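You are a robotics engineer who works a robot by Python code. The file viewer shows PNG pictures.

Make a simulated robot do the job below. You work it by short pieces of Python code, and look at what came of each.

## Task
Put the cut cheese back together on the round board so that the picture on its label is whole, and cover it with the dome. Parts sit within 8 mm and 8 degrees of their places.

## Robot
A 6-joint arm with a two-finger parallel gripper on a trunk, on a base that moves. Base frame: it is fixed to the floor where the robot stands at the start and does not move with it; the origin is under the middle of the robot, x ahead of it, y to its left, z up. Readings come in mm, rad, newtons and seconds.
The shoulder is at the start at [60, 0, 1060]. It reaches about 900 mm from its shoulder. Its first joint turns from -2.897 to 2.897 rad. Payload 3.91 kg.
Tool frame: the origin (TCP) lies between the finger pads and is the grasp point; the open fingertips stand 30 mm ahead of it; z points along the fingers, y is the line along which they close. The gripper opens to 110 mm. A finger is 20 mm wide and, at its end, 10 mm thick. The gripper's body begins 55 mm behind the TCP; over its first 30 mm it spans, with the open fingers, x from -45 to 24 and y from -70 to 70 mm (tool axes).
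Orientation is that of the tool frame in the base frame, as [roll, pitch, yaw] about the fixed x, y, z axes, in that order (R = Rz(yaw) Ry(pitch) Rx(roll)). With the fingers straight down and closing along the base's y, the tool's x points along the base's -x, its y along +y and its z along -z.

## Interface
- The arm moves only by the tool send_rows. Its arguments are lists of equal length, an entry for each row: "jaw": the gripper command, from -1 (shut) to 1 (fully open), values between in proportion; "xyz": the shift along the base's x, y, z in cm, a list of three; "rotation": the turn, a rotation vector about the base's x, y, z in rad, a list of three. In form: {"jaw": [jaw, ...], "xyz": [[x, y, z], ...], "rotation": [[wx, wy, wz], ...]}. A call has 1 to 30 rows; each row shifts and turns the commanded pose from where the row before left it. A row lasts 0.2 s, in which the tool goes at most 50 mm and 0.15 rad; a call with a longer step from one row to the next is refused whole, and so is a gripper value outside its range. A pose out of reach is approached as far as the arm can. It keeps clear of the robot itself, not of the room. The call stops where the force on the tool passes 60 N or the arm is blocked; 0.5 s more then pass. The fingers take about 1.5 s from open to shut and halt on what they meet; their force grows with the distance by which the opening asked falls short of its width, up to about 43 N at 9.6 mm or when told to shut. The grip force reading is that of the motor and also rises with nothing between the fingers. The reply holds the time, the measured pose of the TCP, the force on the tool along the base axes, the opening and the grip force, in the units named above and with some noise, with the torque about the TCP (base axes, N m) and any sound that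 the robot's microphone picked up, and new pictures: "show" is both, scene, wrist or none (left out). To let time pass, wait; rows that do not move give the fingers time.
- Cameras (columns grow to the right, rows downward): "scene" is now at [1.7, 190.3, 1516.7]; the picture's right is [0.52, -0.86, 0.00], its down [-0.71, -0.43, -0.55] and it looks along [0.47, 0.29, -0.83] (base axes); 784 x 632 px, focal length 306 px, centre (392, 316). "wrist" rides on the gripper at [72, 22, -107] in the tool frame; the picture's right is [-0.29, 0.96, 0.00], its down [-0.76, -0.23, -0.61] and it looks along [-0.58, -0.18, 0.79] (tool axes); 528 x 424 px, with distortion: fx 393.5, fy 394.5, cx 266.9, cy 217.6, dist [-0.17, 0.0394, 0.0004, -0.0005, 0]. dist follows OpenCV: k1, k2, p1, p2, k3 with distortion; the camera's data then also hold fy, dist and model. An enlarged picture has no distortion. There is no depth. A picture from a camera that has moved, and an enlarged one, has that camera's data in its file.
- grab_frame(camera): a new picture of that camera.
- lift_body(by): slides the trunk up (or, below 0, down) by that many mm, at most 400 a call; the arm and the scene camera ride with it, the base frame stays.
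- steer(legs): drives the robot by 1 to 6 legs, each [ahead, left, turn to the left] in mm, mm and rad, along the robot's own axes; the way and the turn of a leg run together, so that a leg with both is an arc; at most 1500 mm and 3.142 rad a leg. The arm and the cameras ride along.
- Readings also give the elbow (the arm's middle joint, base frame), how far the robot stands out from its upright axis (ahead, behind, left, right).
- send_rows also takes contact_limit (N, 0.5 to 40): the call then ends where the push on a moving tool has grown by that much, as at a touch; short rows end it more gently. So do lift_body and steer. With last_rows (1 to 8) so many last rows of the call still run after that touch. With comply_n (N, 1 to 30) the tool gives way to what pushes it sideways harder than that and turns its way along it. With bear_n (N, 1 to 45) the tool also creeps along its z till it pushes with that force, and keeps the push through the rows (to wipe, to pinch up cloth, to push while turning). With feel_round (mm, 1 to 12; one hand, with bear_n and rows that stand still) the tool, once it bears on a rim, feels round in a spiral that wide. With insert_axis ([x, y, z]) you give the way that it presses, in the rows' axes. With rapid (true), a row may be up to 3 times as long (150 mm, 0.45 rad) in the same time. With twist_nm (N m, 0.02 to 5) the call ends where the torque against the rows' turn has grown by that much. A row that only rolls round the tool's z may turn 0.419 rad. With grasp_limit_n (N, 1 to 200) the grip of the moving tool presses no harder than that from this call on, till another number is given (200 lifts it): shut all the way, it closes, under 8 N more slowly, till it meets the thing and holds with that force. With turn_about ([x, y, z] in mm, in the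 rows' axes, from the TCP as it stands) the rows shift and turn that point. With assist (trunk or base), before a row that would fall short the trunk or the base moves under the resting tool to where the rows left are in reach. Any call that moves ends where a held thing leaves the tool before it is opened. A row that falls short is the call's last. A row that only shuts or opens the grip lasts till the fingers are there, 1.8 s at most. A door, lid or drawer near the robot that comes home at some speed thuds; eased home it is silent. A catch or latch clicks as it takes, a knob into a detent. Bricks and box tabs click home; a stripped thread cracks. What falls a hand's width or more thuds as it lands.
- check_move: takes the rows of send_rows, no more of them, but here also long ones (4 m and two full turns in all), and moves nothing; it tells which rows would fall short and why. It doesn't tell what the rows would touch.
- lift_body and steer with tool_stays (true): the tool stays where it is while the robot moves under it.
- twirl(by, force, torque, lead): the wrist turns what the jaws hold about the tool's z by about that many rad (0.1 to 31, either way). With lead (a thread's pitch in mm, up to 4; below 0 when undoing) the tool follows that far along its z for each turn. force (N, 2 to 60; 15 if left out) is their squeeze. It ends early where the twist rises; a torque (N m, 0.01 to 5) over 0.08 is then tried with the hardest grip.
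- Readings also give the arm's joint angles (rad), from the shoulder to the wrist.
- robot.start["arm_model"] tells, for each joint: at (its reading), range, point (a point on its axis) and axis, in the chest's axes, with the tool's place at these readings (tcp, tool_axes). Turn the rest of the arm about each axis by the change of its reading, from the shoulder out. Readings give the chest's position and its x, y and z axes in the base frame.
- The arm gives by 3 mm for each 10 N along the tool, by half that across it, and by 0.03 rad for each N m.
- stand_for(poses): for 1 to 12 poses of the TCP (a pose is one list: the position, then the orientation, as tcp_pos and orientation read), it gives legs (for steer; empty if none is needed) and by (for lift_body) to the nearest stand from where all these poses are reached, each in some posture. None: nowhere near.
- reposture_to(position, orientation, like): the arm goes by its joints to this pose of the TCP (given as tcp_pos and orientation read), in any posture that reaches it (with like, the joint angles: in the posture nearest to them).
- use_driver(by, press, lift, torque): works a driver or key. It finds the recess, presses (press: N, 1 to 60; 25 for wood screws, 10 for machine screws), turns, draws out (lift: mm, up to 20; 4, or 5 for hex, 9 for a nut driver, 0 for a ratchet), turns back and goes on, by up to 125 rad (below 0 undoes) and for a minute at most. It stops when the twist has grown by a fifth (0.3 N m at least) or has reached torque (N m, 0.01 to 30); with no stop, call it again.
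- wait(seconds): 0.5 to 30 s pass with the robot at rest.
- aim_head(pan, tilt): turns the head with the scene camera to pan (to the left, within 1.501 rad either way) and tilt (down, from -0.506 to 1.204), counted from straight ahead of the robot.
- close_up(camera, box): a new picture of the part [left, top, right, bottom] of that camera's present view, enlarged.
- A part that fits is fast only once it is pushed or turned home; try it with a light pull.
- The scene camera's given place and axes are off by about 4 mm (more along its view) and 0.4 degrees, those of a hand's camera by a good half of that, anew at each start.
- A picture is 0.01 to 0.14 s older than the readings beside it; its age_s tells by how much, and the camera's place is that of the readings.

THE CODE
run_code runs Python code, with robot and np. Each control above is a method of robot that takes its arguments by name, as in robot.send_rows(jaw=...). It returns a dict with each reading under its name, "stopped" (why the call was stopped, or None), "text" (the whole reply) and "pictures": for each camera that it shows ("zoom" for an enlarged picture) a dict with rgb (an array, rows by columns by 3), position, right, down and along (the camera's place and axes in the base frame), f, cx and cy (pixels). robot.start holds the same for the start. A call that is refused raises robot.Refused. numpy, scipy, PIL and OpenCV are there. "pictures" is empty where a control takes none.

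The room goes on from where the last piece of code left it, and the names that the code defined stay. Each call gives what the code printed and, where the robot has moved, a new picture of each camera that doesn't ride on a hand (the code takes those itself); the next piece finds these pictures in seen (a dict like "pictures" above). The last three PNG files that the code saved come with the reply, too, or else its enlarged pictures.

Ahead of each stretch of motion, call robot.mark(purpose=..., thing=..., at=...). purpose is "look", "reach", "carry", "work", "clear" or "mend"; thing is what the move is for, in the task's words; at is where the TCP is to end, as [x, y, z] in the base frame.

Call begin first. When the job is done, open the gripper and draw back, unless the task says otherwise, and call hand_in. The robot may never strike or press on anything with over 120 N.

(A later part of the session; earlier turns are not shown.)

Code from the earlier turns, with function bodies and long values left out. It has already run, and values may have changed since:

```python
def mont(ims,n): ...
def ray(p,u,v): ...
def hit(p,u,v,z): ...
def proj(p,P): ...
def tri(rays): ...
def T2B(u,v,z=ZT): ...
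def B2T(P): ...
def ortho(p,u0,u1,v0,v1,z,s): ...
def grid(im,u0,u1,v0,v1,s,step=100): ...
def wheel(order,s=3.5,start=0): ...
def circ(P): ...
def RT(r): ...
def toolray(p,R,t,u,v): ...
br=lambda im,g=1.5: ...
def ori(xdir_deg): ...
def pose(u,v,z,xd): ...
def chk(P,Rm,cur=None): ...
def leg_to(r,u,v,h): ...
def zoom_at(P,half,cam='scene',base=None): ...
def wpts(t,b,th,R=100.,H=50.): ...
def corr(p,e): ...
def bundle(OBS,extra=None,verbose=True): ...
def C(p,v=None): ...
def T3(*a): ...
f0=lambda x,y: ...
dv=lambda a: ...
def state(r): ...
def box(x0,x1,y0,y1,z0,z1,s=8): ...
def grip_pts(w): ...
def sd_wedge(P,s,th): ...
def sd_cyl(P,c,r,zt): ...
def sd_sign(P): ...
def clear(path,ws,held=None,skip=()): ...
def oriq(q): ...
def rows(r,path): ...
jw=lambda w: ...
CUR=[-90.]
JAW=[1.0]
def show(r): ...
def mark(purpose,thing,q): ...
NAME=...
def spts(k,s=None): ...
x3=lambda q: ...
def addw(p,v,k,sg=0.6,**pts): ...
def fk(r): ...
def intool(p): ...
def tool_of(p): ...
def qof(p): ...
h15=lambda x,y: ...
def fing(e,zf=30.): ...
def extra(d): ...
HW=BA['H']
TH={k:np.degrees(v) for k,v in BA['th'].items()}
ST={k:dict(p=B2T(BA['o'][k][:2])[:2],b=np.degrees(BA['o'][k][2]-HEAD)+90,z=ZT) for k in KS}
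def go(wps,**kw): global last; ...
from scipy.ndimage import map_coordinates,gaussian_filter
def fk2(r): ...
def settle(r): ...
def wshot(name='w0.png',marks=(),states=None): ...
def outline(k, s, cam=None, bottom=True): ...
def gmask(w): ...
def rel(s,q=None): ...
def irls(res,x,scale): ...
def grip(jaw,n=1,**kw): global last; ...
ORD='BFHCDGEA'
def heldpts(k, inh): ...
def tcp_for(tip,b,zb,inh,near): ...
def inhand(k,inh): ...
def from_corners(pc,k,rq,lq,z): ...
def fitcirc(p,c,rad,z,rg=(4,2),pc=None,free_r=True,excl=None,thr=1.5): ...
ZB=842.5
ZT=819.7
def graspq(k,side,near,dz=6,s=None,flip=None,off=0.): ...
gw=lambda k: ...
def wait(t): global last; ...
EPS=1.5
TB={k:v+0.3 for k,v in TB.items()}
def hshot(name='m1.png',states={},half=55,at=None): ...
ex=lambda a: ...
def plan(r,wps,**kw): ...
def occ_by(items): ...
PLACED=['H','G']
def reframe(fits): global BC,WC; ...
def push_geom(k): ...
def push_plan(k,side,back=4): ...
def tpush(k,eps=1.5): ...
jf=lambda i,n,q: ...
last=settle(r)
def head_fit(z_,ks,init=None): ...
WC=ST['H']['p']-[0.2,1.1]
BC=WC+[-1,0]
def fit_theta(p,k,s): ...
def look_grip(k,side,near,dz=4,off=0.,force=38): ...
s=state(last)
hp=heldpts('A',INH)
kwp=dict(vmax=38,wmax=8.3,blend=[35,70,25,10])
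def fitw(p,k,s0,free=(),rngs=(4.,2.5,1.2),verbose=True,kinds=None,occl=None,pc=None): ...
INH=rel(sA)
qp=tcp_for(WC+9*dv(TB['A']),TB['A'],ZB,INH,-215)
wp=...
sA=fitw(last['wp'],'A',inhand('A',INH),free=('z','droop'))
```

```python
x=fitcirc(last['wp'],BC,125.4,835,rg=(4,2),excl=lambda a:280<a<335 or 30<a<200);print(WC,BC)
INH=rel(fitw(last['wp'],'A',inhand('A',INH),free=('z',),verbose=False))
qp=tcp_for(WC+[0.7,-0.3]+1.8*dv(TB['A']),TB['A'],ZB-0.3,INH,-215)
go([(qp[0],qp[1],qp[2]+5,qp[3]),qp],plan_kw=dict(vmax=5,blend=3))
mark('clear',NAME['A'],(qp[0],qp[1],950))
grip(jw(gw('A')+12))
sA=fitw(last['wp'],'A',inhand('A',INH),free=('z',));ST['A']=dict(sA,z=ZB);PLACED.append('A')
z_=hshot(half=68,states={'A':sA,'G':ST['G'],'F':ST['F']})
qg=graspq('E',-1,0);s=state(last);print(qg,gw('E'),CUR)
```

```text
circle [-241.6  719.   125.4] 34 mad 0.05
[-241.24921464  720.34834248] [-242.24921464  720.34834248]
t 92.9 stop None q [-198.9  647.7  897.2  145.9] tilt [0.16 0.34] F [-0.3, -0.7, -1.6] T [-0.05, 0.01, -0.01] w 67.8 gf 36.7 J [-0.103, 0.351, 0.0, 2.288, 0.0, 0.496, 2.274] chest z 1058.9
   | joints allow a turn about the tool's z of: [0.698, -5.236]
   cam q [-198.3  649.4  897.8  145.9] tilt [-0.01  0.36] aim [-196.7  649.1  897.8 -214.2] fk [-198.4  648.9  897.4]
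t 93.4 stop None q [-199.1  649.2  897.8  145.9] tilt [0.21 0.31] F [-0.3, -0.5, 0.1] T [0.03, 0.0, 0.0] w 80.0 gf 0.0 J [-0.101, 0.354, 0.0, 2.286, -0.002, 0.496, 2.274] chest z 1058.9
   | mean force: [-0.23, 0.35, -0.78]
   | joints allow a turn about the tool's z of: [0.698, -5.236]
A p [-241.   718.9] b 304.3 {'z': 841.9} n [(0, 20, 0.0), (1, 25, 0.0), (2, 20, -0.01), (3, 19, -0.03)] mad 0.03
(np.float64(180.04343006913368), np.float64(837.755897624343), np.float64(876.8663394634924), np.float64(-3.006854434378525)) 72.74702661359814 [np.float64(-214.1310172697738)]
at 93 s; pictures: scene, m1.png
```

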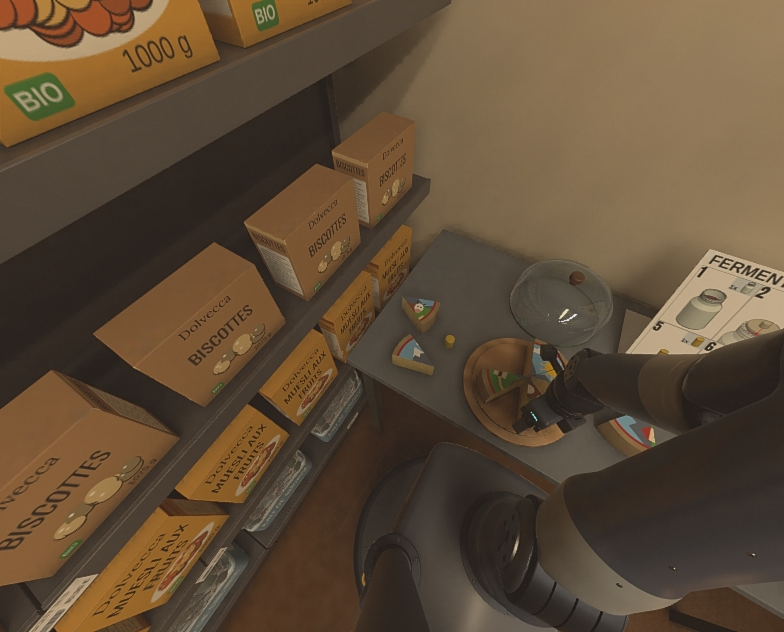

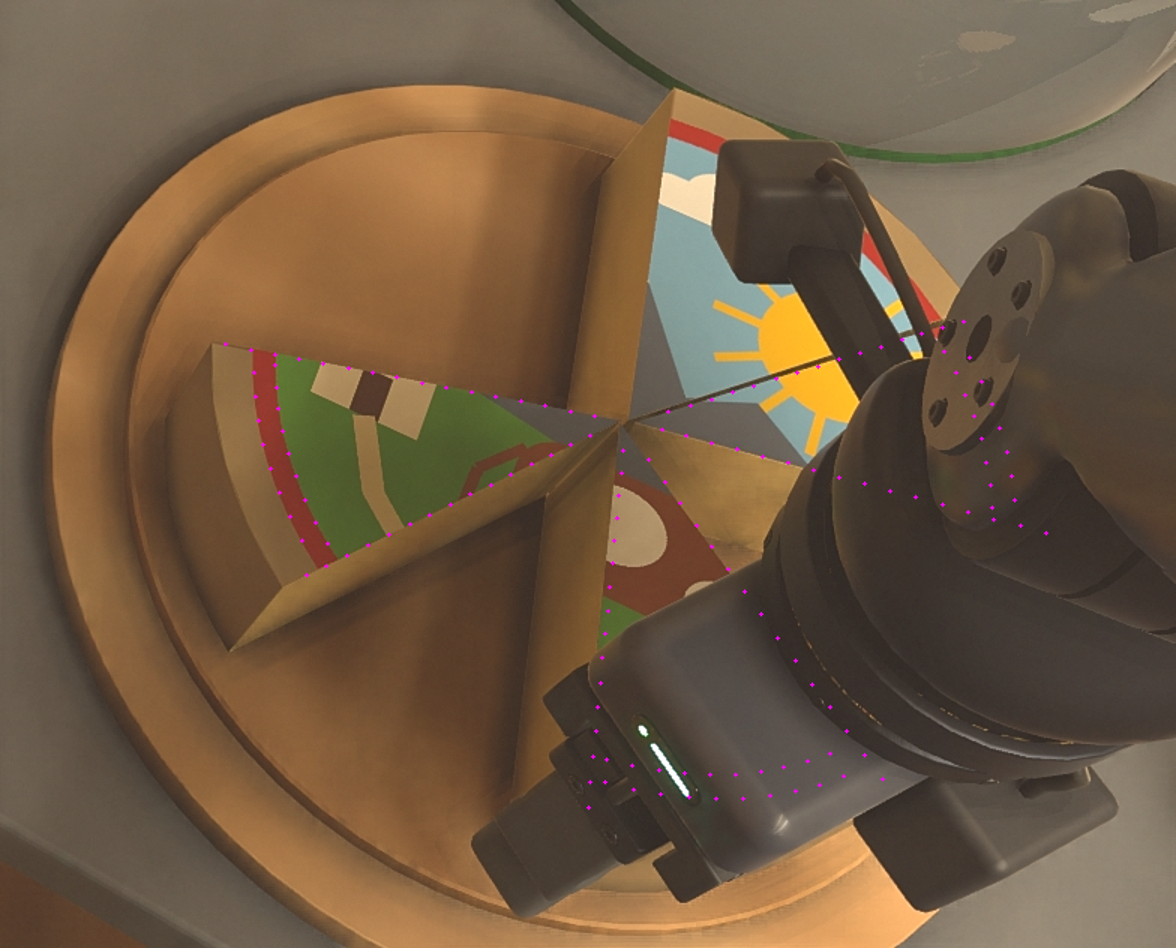

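```python
qg=graspq('B',1,-170);s=state(last);print(qg,gw('B'))
wp=[(s[0],s[1],960,CUR[0]),(qg[0],qg[1],960,qg[3]),(qg[0],qg[1],ZT+HW+42,qg[3])]
kwp=dict(vmax=42,blend=[30,35]);j0=JAW[0]
jf=lambda i,n,q:j0 if i<4 else jw(gw('B')+14)
go(wp,dry=True,jaw=jf,plan_kw=kwp)
print(clear([(T2B(*qg[:3]),ori(qg[3]))],[gw('B')+14]))
mark('reach',NAME['B'],qg)
go(wp,jaw=jf,plan_kw=kwp)
z_=hshot(half=68)
HF=head_fit(z_,PLACED)
def look_grip(k,side,near,dz=4,off=0.,force=38):
    s=fitw(last['wp'],k,dict(ST[k],z=ZT+0.5));s=fitw(last['wp'],k,s,free=('z',));print(rel(s).round(1))
    assert np.linalg.norm(s['p']-ST[k]['p'])<6 and abs(s['b']-ST[k]['b'])<2 and abs(s['z']-ZT)<3.5
    ST[k]=s;q=graspq(k,side,near,dz=dz,off=off)
    go([q],plan_kw=dict(vmax=14));assert last['stopped'] is None
    grip(-1,grasp_limit_n=force)
    s=fitw(last['wp'],k,ST[k],free=('z',));inh=rel(s);print('in hand',inh.round(1),'width',last['grip_width'],round(gw(k),1))
    wshot(marks=k,states={k:s});return inh
INH=look_grip('B',1,-170,dz=8)
```

```text
(np.float64(-515.7770595596033), np.float64(764.8554817194821), np.float64(876.8663394634924), np.float64(-161.19373559130926)) 74.81997185856942
12 rows; clear {'board': 41.0, 'A': 6.0, 'B': 14.3, 'C': 22.3, 'F': 36.8, 'G': 36.2, 'H': 36.6}
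every row is in reach
{'B': 8.0, 'C': 15.2}
t 96.8 stop None q [-515.2  764.7  912.7 -161.4] tilt [0.01 0.16] F [-0.3, 0.1, -0.2] T [0.0, 0.0, -0.01] w 88.6 gf 0.0 J [-0.771, 0.775, 0.0, 1.429, -0.002, 0.932, 2.021] chest z 1059.8
   | joints allow a turn about the tool's z of: [0.873, -4.887]
   cam q [-514.4  765.1  912.5 -161.3] tilt [-0.06  0.11] aim [-515.8  764.9  912.9 -161.2] fk [-514.   765.6  912.7]
H too few edges
G p [-243.1  720.1] b 218.0 {} n [(0, 21, -0.13), (1, 18, 0.07), (2, 17, 0.05), (3, 17, -0.16)] mad 0.13
F too few edges
A too few edges
B p [-588.1  779.5] b -5.6 {} n [(0, 24, -0.14), (1, 26, 0.3), (2, 23, -0.11), (3, 23, -0.06)] mad 0.14
B p [-588.6  779.4] b -5.5 {'z': 821.2} n [(0, 23, 0.03), (1, 25, 0.02), (2, 23, -0.02), (3, 23, 0.04)] mad 0.05
[ 65.8  37.3  91.3 155.8]
t 97.9 stop None q [-514.7  764.9  879.9 -161.4] tilt [0.01 0.16] F [-0.1, -0.1, 0.5] T [-0.02, -0.01, 0.01] w 88.6 gf 0.1 J [-0.773, 0.834, 0.0, 1.44, -0.002, 0.864, 2.023] chest z 1059.8
   | joints allow a turn about the tool's z of: [0.873, -4.887]
   cam q [-514.7  764.1  881.1 -161.4] tilt [-0.06  0.17] aim [-514.6  765.2  880.4 -161.1] fk [-514.4  764.7  881.3]
t 98.9 stop None q [-514.9  764.6  880.2 -160.8] tilt [-0.12  0.18] F [-1.3, 1.4, 2.1] T [-0.03, 0.01, 0.01] w 75.1 gf 36.2 J [-0.773, 0.834, 0.0, 1.438, -0.002, 0.866, 2.014] chest z 1059.9
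   | mean force: [-0.22, 0.25, 0.62]
   | joints allow a turn about the tool's z of: [0.873, -4.887]
B p [-587.9  778.6] b -5.4 {'z': 820.7} n [(0, 22, 0.01), (1, 14, 0.03), (2, 23, -0.03), (3, 22, 0.03)] mad 0.04
in hand [ 64.1  37.3  60.9 155.3] width 75.1 74.8
at 99 s; pictures: scene, m1.png, w0.png
```

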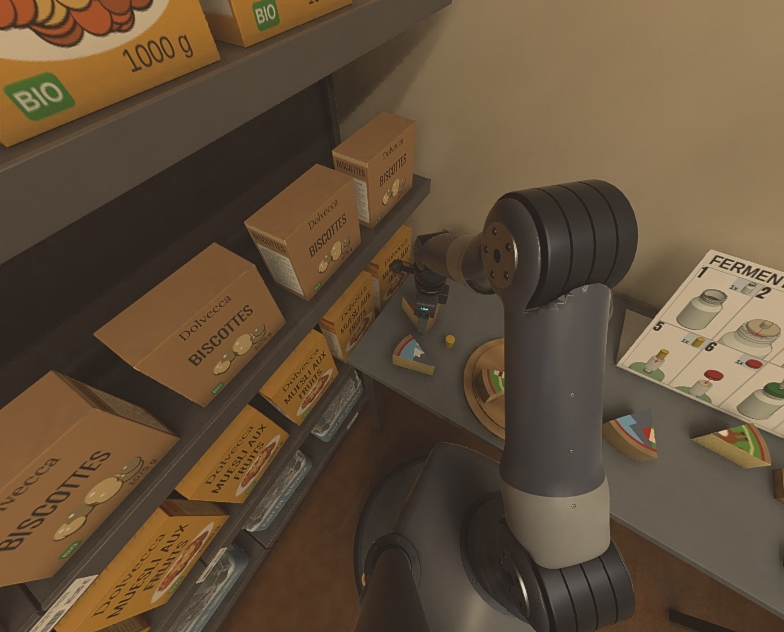

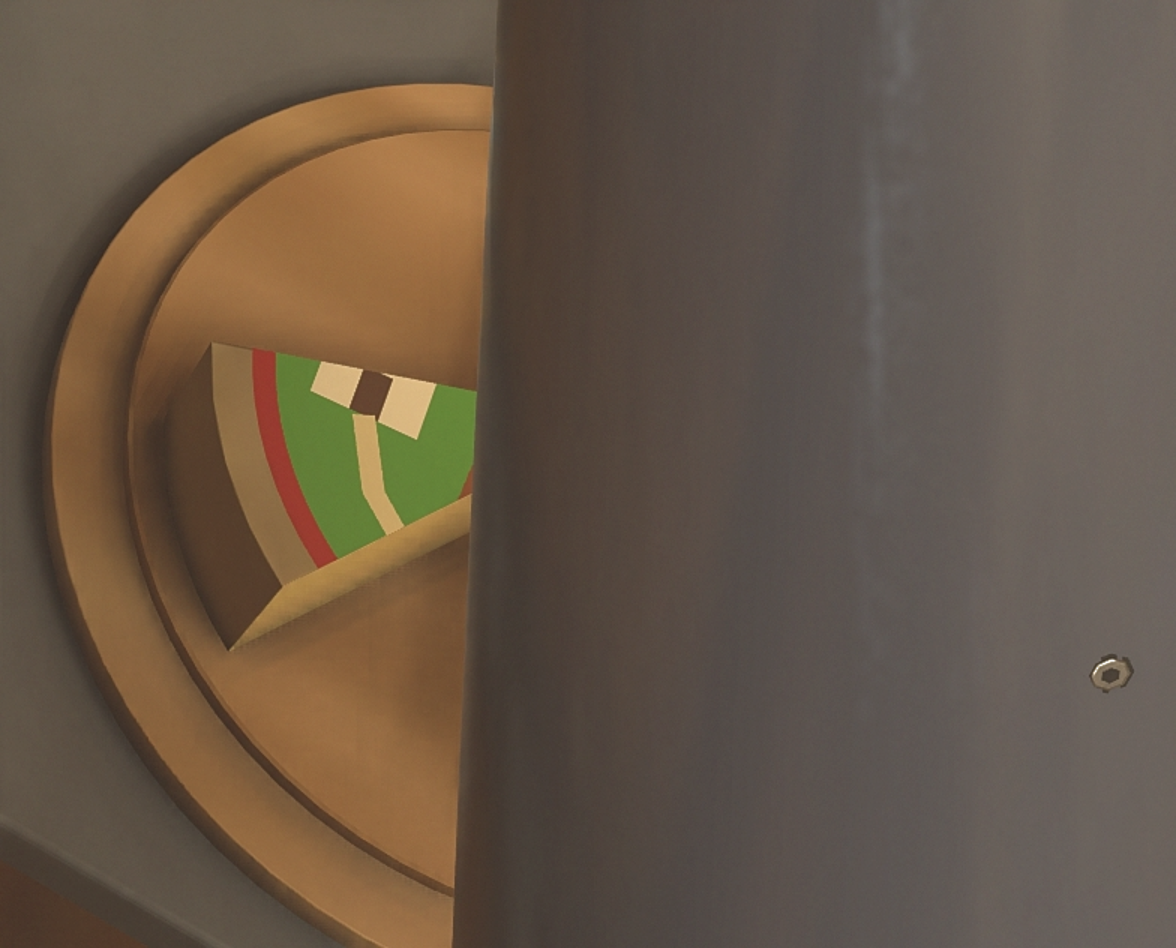

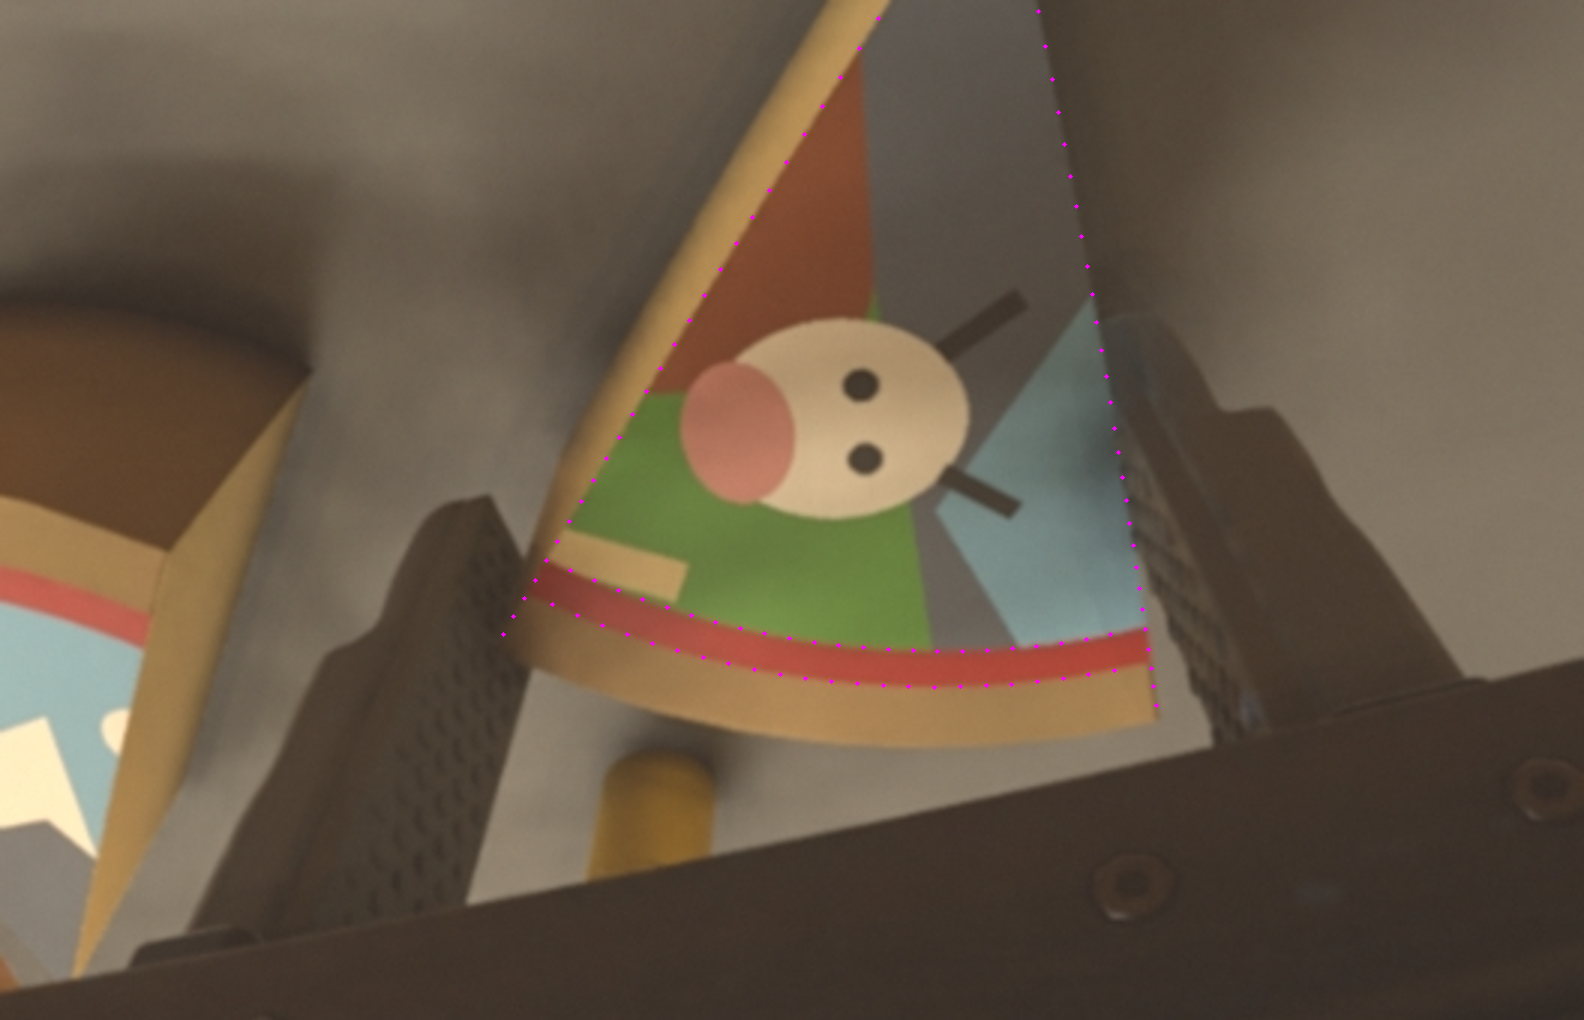

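```python
def slot(k):
    i=ORD.index(k);cw=ORD[i-1];cc=ORD[(i+1)%8];bs=[]
    if cw in PLACED: bs.append(ST[cw]['b']+TH[cw]/2+TH[k]/2+(0 if cc in PLACED else 0.1))
    if cc in PLACED: bs.append(ST[cc]['b']-TH[cc]/2-TH[k]/2-(0 if cw in PLACED else 0.1))
    bs=[TB[k]+(b-TB[k]+180)%360-180 for b in bs];return float(np.mean(bs))
def slot_tip(k,side,g_flat,g_cor):
    b=slot(k);sn=np.sin(np.radians(TH[k]))
    return WC+g_flat/sn*dv(b-side*TH[k]/2)+g_cor/sn*dv(b+side*TH[k]/2)
b=slot('B');print(b,TB['B'])
qp=tcp_for(slot_tip('B',1,20,7),b,ZB,INH,-165);print(qp)
s=state(last);hp=heldpts('B',INH)
wp=[(s[0],s[1],980,CUR[0]),(qp[0]+8,qp[1]-2,980,qp[3]),(qp[0]+2,qp[1],940,qp[3]),(qp[0],qp[1],qp[2]+10,qp[3])]
kwp=dict(vmax=38,wmax=8.3,blend=[45,25,10])
go(wp,dry=True,held=hp,skip='B',width=75,plan_kw=kwp)
```

```text
-9.955684945515785 -9.638061610798026
(np.float64(-138.80313748760273), np.float64(687.8799293966466), np.float64(903.4169479294536), np.float64(-165.30007040612907))
16 rows; clear {'board': 9.9, 'A': 8.0, 'C': 24.1, 'D': 43.5, 'F': 7.0, 'G': 25.3, 'H': 25.5}
every row is in reach
at 99 s; pictures: scene
```

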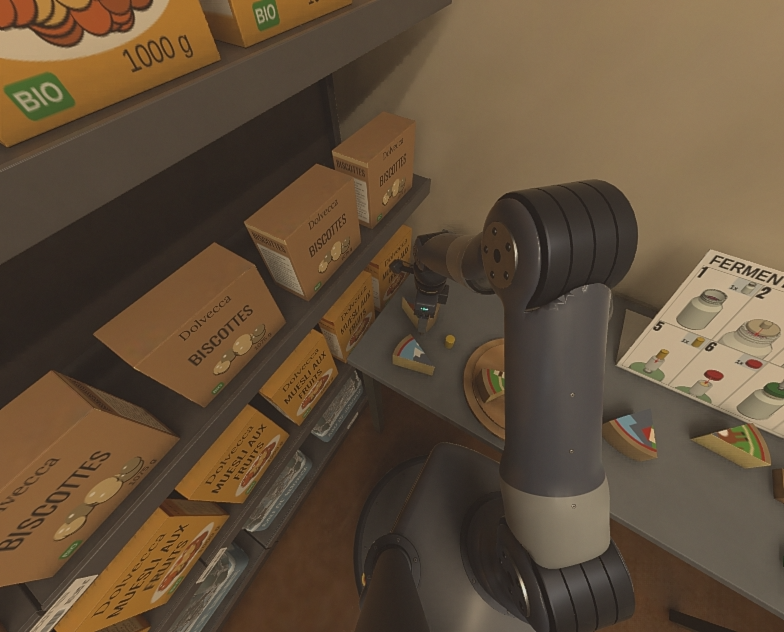

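```python
mark('carry',NAME['B'],tcp_for(slot_tip('B',1,16.5,3),b,ZB,INH,-165))
go(wp,plan_kw=kwp)
sB=fitw(last['wp'],'B',inhand('B',INH),free=('z','droop'));print(rel(sB).round(2))
NB={k:fitw(last['wp'],k,ST[k],occl=occ_by({'B':sB})) for k in 'AF'}
print({k:(ST[k]['p'].round(1),round(ST[k]['b'],1)) for k in 'AF'})
wshot(marks='BAF',states={'B':sB,**{k:v for k,v in NB.items() if v}})
z_=hshot(half=68,states={'B':sB,'A':ST['A'],'F':ST['F']})
```

```text
t 102.5 stop None q [-137.8  686.3  912.2 -165.3] tilt [-0.06  0.01] F [0.1, -0.8, -2.9] T [0.01, 0.02, 0.0] w 75.1 gf 37.0 J [0.138, 0.372, 0.0, 2.159, 0.003, 0.609, 1.176] chest z 1060.1
   | joints allow a turn about the tool's z of: [1.745, -4.189]
   cam q [-137.2  687.1  912.2 -165.1] tilt [-0.15 -0.05] aim [-138.8  687.9  913.4 -165.3] fk [-136.9  685.9  912.8]
B p [-208.8  706.2] b -9.5 {'z': 851.0, 'droop': -1.8} n [(0, 22, 0.01), (1, 15, 0.01), (2, 23, 0.01), (3, 22, -0.04)] mad 0.04
[ 64.29  36.92  61.28 155.58]
A p [-239.9  719. ] b 304.3 {} n [(1, 14, 0.01), (2, 11, 0.03), (3, 13, -0.02)] mad 0.04
F p [-237.1  720.8] b 31.5 {} n [(0, 12, 0.04), (2, 10, 0.03), (3, 9, -0.04), (4, 7, -0.11)] mad 0.05
{'A': (array([-241. ,  718.9]), np.float64(304.3)), 'F': (array([-239.3,  721.6]), np.float64(31.3))}
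at 102 s; pictures: scene, w0.png, m1.png
```

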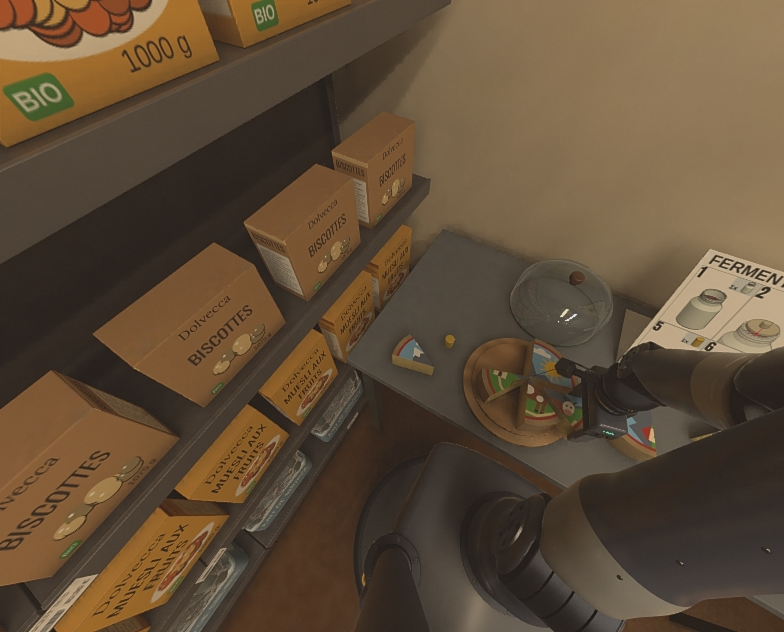

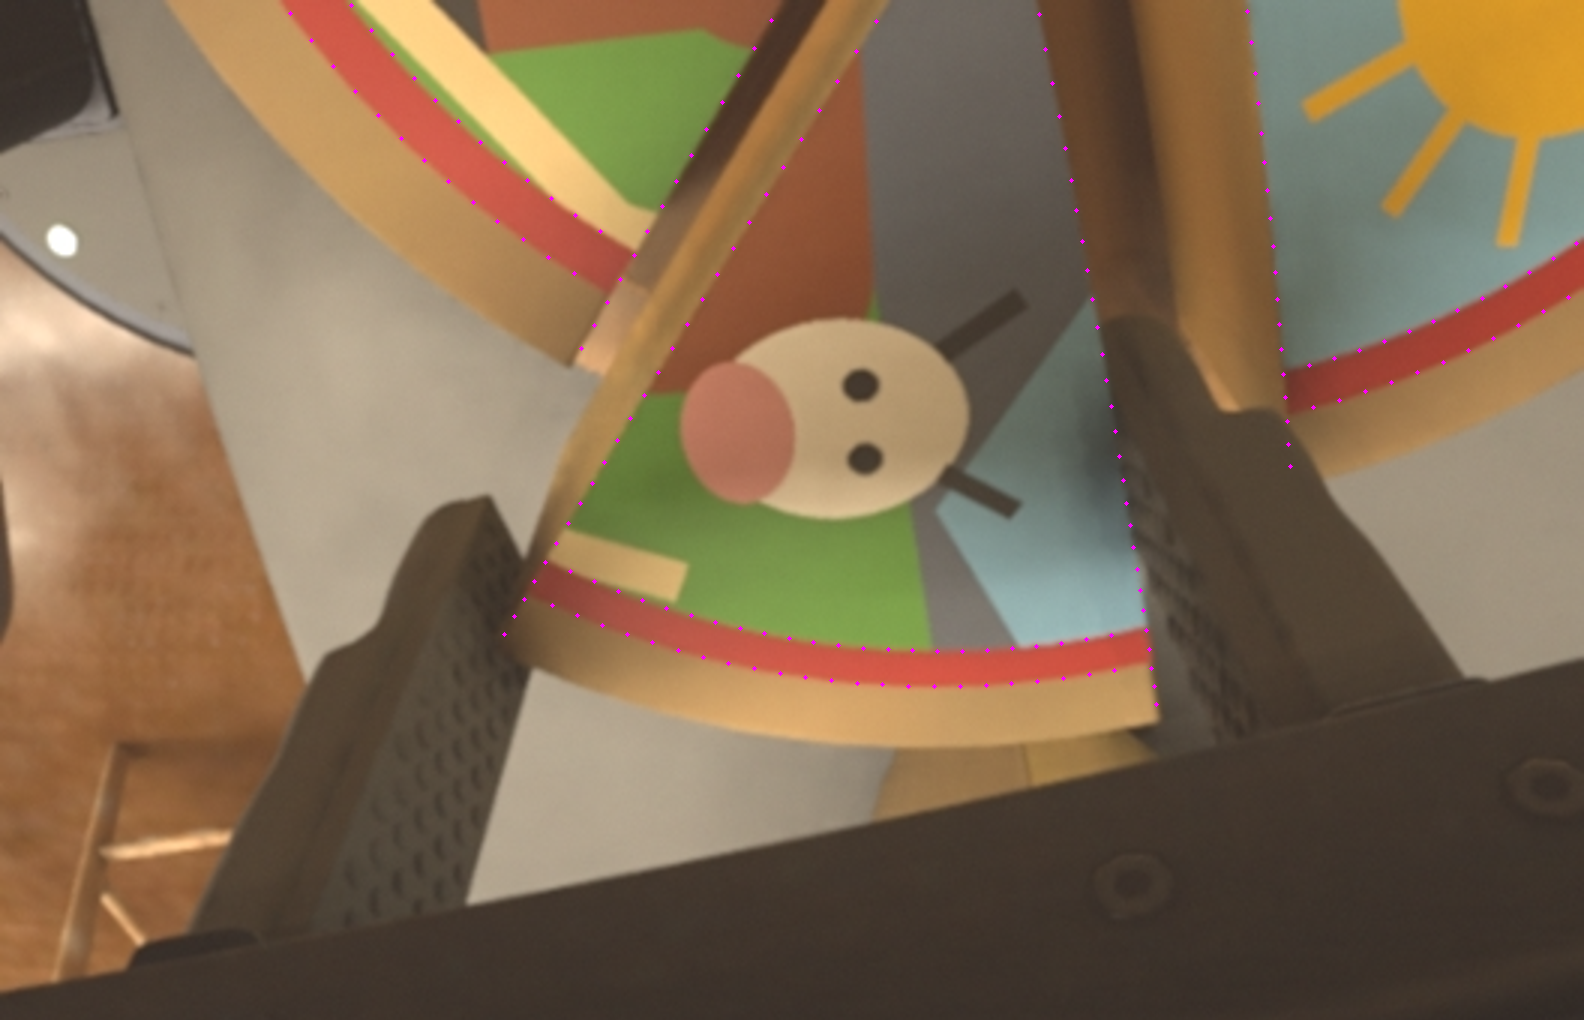

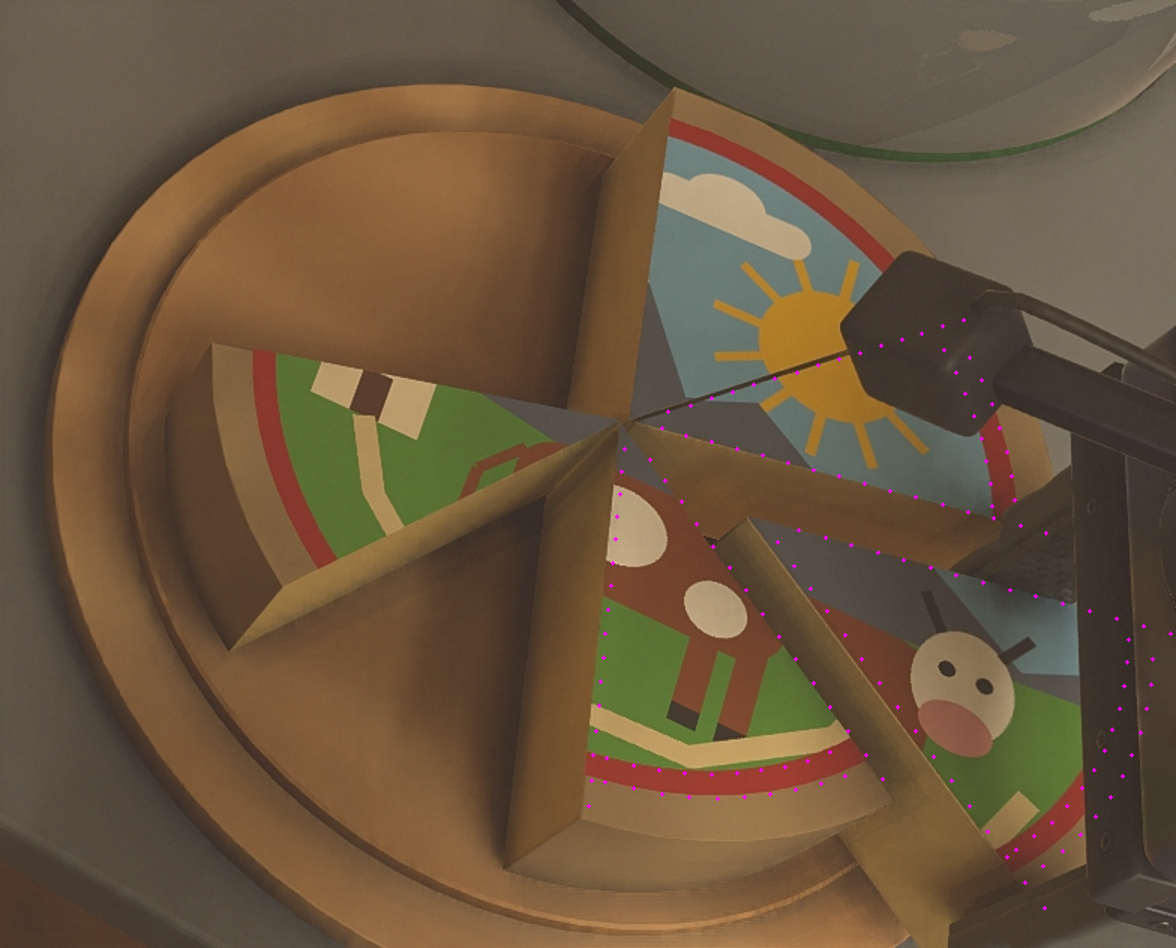

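```python
reframe(NB)
def apex(k):
    i=ORD.index(k);cw=ORD[i-1];cc=ORD[(i+1)%8]
    d1=dv(ST[cw]['b']+TH[cw]/2);d2=dv(ST[cc]['b']-TH[cc]/2)
    t=np.linalg.solve(np.c_[d1,-d2],ST[cc]['p']-ST[cw]['p']);return ST[cw]['p']+t[0]*d1
def slot_tip2(k,side,g_flat,g_cor): return slot_tip(k,side,g_flat,g_cor)-WC+apex(k)
print('apex',apex('B'),'WC',WC)
INH=rel(fitw(last['wp'],'B',inhand('B',INH),free=('z',),verbose=False));b=slot('B')
qp=tcp_for(slot_tip2('B',1,17.5,3),b,ZB-0.5,INH,-165)
go([qp],dry=True,held=hp,skip='B',width=gw('B')+7,plan_kw=dict(vmax=5))
go([qp],plan_kw=dict(vmax=5))
grip(jw(gw('B')+7))
sB=fitw(last['wp'],'B',inhand('B',INH),free=('z',));NB={k:fitw(last['wp'],k,ST[k],occl=occ_by({'B':sB})) for k in 'AF'};reframe(NB);ST['B']=dict(sB,z=ZB);print(rel(sB))
wp,jf=push_plan('B',1);print(wp,push_geom('B'))
kwp=dict(vmax=14,wmax=5,blend=2)
go(wp,dry=True,jaw=jf,plan_kw=kwp)
wshot(marks='BAF')
```

```text
frame shift [ 1.7 -0.3] WC [-239.6  720. ]
apex [-240.93665723  719.7777322 ] WC [-239.59407841  720.00221123]
5 rows; clear {'board': -0.5, 'A': 2.9, 'D': 44.4, 'F': 0.6, 'G': 26.1, 'H': 24.9}
every row is in reach
t 104.3 stop None q [-149.8  687.9  901.9 -165.7] tilt [-0.04  0.14] F [-0.9, 0.8, -0.4] T [0.0, -0.03, 0.0] w 75.1 gf 36.5 J [0.096, 0.401, 0.0, 2.166, 0.002, 0.572, 1.23] chest z 1060.2
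   | joints allow a turn about the tool's z of: [1.745, -4.189]
   cam q [-148.4  687.9  903.3 -165.7] tilt [0.02 0.1 ] aim [-146.3  688.1  903.  -165.3] fk [-148.2  686.6  903.9]
t 104.8 stop None q [-149.6  687.3  901.7 -165.7] tilt [0.07 0.17] F [0.7, 0.1, -0.5] T [0.0, 0.02, -0.02] w 81.9 gf 0.1 J [0.096, 0.401, 0.0, 2.168, 0.0, 0.569, 1.23] chest z 1060.1
   | mean force: [-0.39, -0.02, -0.14]
   | joints allow a turn about the tool's z of: [1.745, -4.189]
B p [-220.  708.] b -10.3 {'z': 842.5} n [(0, 23, 0.01), (1, 18, 0.04), (2, 23, -0.02), (3, 23, 0.04)] mad 0.04
A p [-240.3  719.2] b 304.2 {} n [(1, 18, 0.02), (2, 16, 0.01), (3, 17, -0.03)] mad 0.04
F p [-237.7  720.9] b 31.3 {} n [(0, 11, 0.02), (1, 3, 0.04), (2, 6, 0.02), (3, 4, -0.09), (4, 7, -0.07)] mad 0.04
frame shift [-0.5  0.1] WC [-240.1  720.1]
[ 64.42015952  37.70942127  60.50830497 155.40241548]
[(np.float64(-100.85828300568559), np.float64(699.3486660397806), np.float64(902.9906659404677), np.float64(-165.65878780170618)), (np.float64(-112.79760844531417), np.float64(688.5872532838068), np.float64(902.9906659404677), np.float64(-190.28918587413844))] (np.float64(27.716877015619183), np.float64(104.93562176139372))
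10 rows; clear {'board': 30.4, 'A': 23.2, 'B': 3.6, 'D': 28.4, 'F': 0.7, 'H': 39.6}
every row is in reach
at 105 s; pictures: scene, w0.png
```

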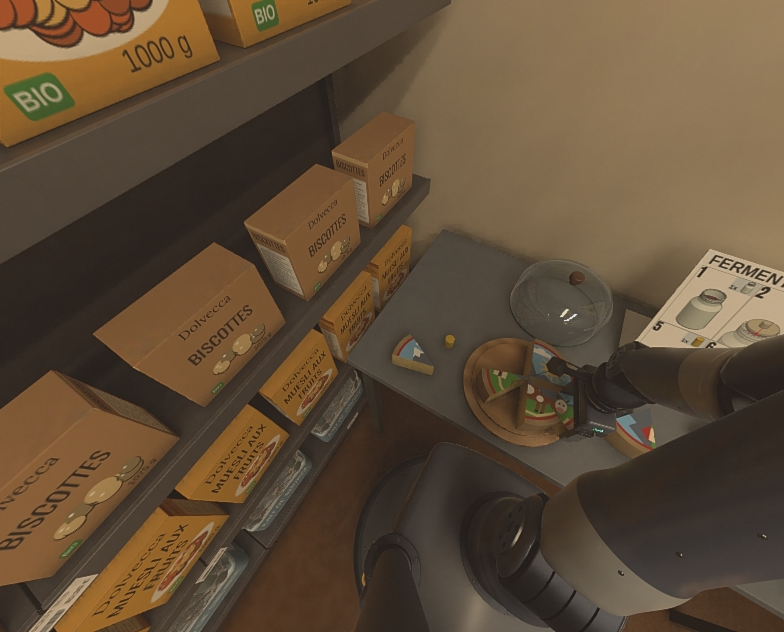

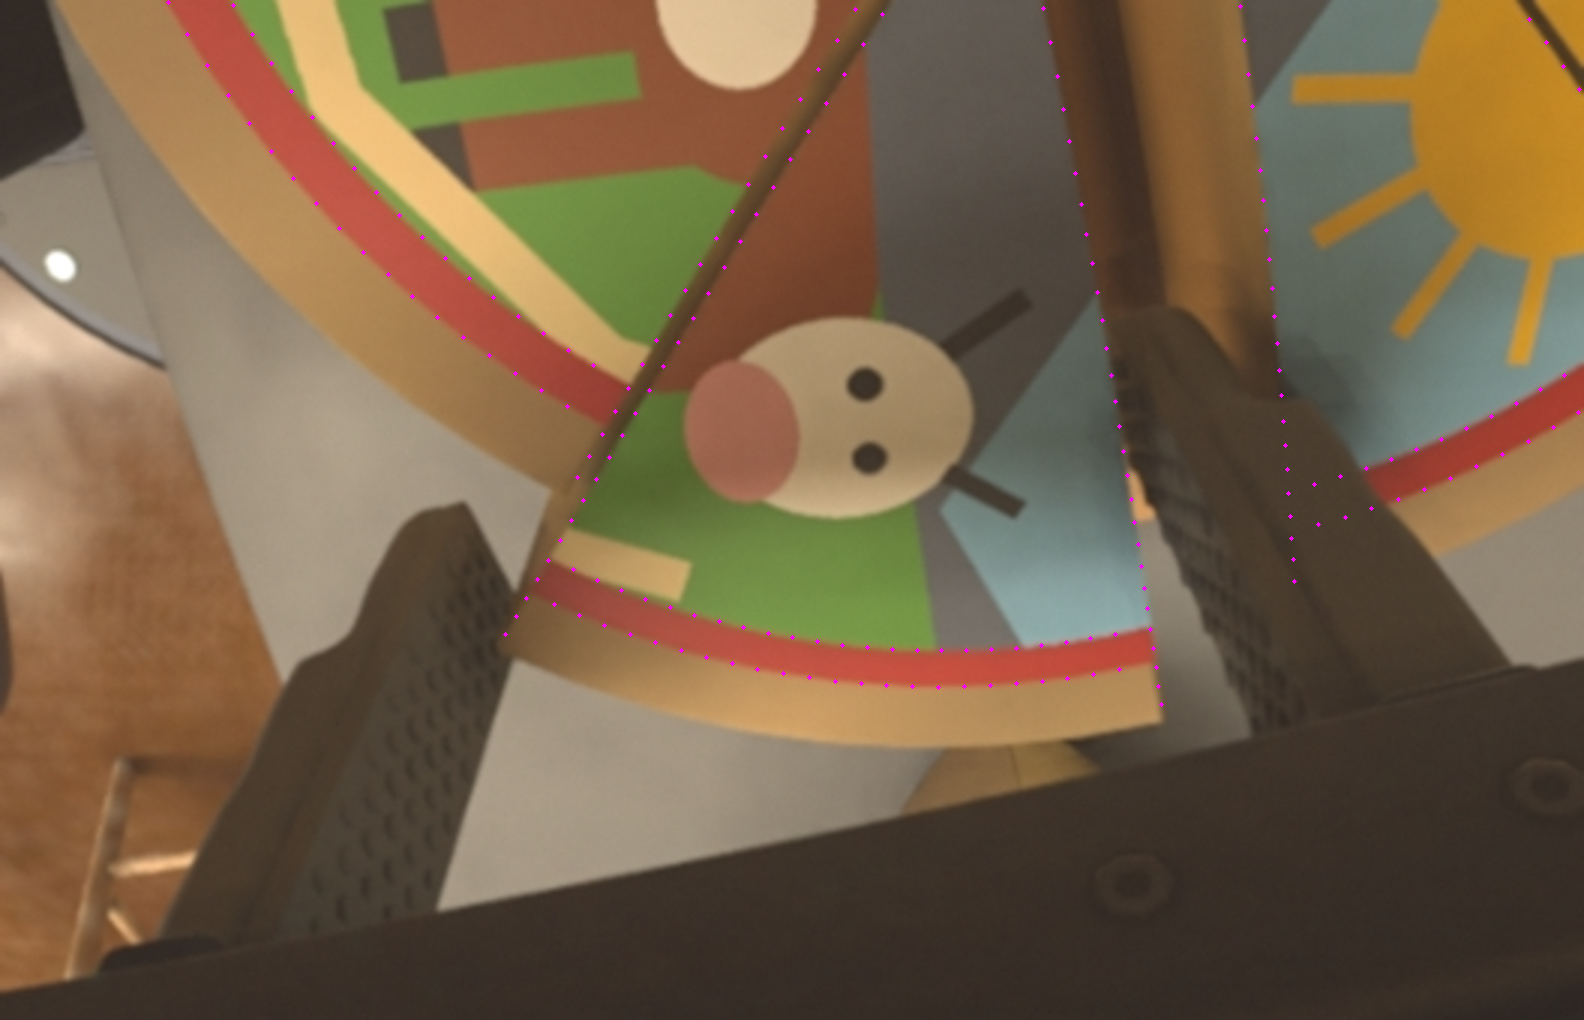

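```python
def push_target(k,both,eps=1.5):
    b=ST[k]['b']
    if both:
        a=apex(k);t=a+max(1.3,(WC-a)@dv(b)+eps)*dv(b)
    else: t=WC+eps*dv(b)
    return t
def do_push(k,side,nbs,both):
    wp,jf=push_plan(k,side);h,rp=push_geom(k)
    mark('work',NAME[k],np.r_[push_target(k,both)+rp*dv(ST[k]['b']),wp[-1][2]])
    go(wp,jaw=jf,plan_kw=dict(vmax=14,wmax=5,blend=2));assert last['stopped'] is None
    s=fitw(last['wp'],k,ST[k]);nb={j:fitw(last['wp'],j,ST[j],occl=occ_by({k:s})) for j in nbs};print(rel(s).round(1))
    assert np.linalg.norm(s['p']-ST[k]['p'])<3.5
    d=s['p']-ST[k]['p'];good={j:v for j,v in nb.items() if v and v['n'][:2].sum()>=8 and v['n'][2:4].sum()>=10}
    if good: reframe(good)
    else:
        global WC,BC
        for j in PLACED: ST[j]=dict(ST[j],p=ST[j]['p']+d)
        WC=WC+d;BC=BC+d
    ST[k]=s;t=push_target(k,both);q=state(last);lat=(q[:2]-s['p'])@dv(s['b']+90)
    p1=s['p']+(rp+0.3)*dv(s['b'])+lat*dv(s['b']+90);p2=p1+t-s['p']-0.3*dv(s['b']);print('push',(t-s['p']).round(1))
    go([(p1[0],p1[1],q[2],CUR[0]),(p2[0],p2[1],q[2],CUR[0])],plan_kw=dict(vmax=4.5,blend=1))
    s=fitw(last['wp'],k,dict(s,p=t),rngs=(3,1.5,0.7));ST[k]=dict(s,z=ZB);print(rel(s).round(1),'target',t.round(1))
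    wshot(marks=k)
do_push('B',1,'AF',True)
z_=hshot(half=68)
```

```text
t 107.3 stop None q [-111.4  689.5  901.4  169.6] tilt [-0.12 -0.01] F [-0.2, 0.4, 0.9] T [-0.01, 0.0, -0.01] w 57.4 gf 0.0 J [0.225, 0.417, 0.0, 2.145, 0.005, 0.579, 1.529] chest z 1060.1
   | joints allow a turn about the tool's z of: [1.396, -4.538]
   cam q [-112.6  688.9  902.3  169.5] tilt [-0.1   0.04] aim [-112.8  688.6  903.  -190.3] fk [-112.3  687.8  902.7]
B p [-220.   707.7] b -10.3 {} n [(0, 17, 0.02), (1, 12, -0.02), (2, 23, -0.01), (3, 23, 0.03)] mad 0.03
A p [-240.4  718.9] b 304.3 {} n [(1, 10, 0.0), (2, 10, 0.02), (3, 10, -0.01)] mad 0.02
F too few edges
[ 109.1   -1.1   59.8 -179.8]
frame shift [-0.1 -0.3] WC [-240.2  719.9]
push [-18.8  11.5]
t 109.4 stop None q [-136.4  702.2  902.9  170. ] tilt [-0.07 -0.08] F [0.9, -0.4, -0.1] T [-0.02, 0.01, -0.01] w 55.0 gf 0.8 J [0.136, 0.429, 0.0, 2.119, 0.002, 0.593, 1.614] chest z 1060.1
   | joints allow a turn about the tool's z of: [1.396, -4.538]
   cam q [-135.6  701.3  903.1  170. ] tilt [-0.03 -0.11] aim [-135.5  701.1  902.3 -190.4] fk [-135.3  700.3  903.5]
B p [-239.3  719. ] b -11.2 {} n [(0, 16, 0.1), (1, 12, -0.1), (2, 23, 0.01), (3, 17, 0.04)] mad 0.07
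[ 105.2   -0.7   60.6 -181.1] target [-238.8  719.2]
at 109 s; pictures: scene, w0.png, m1.png
```

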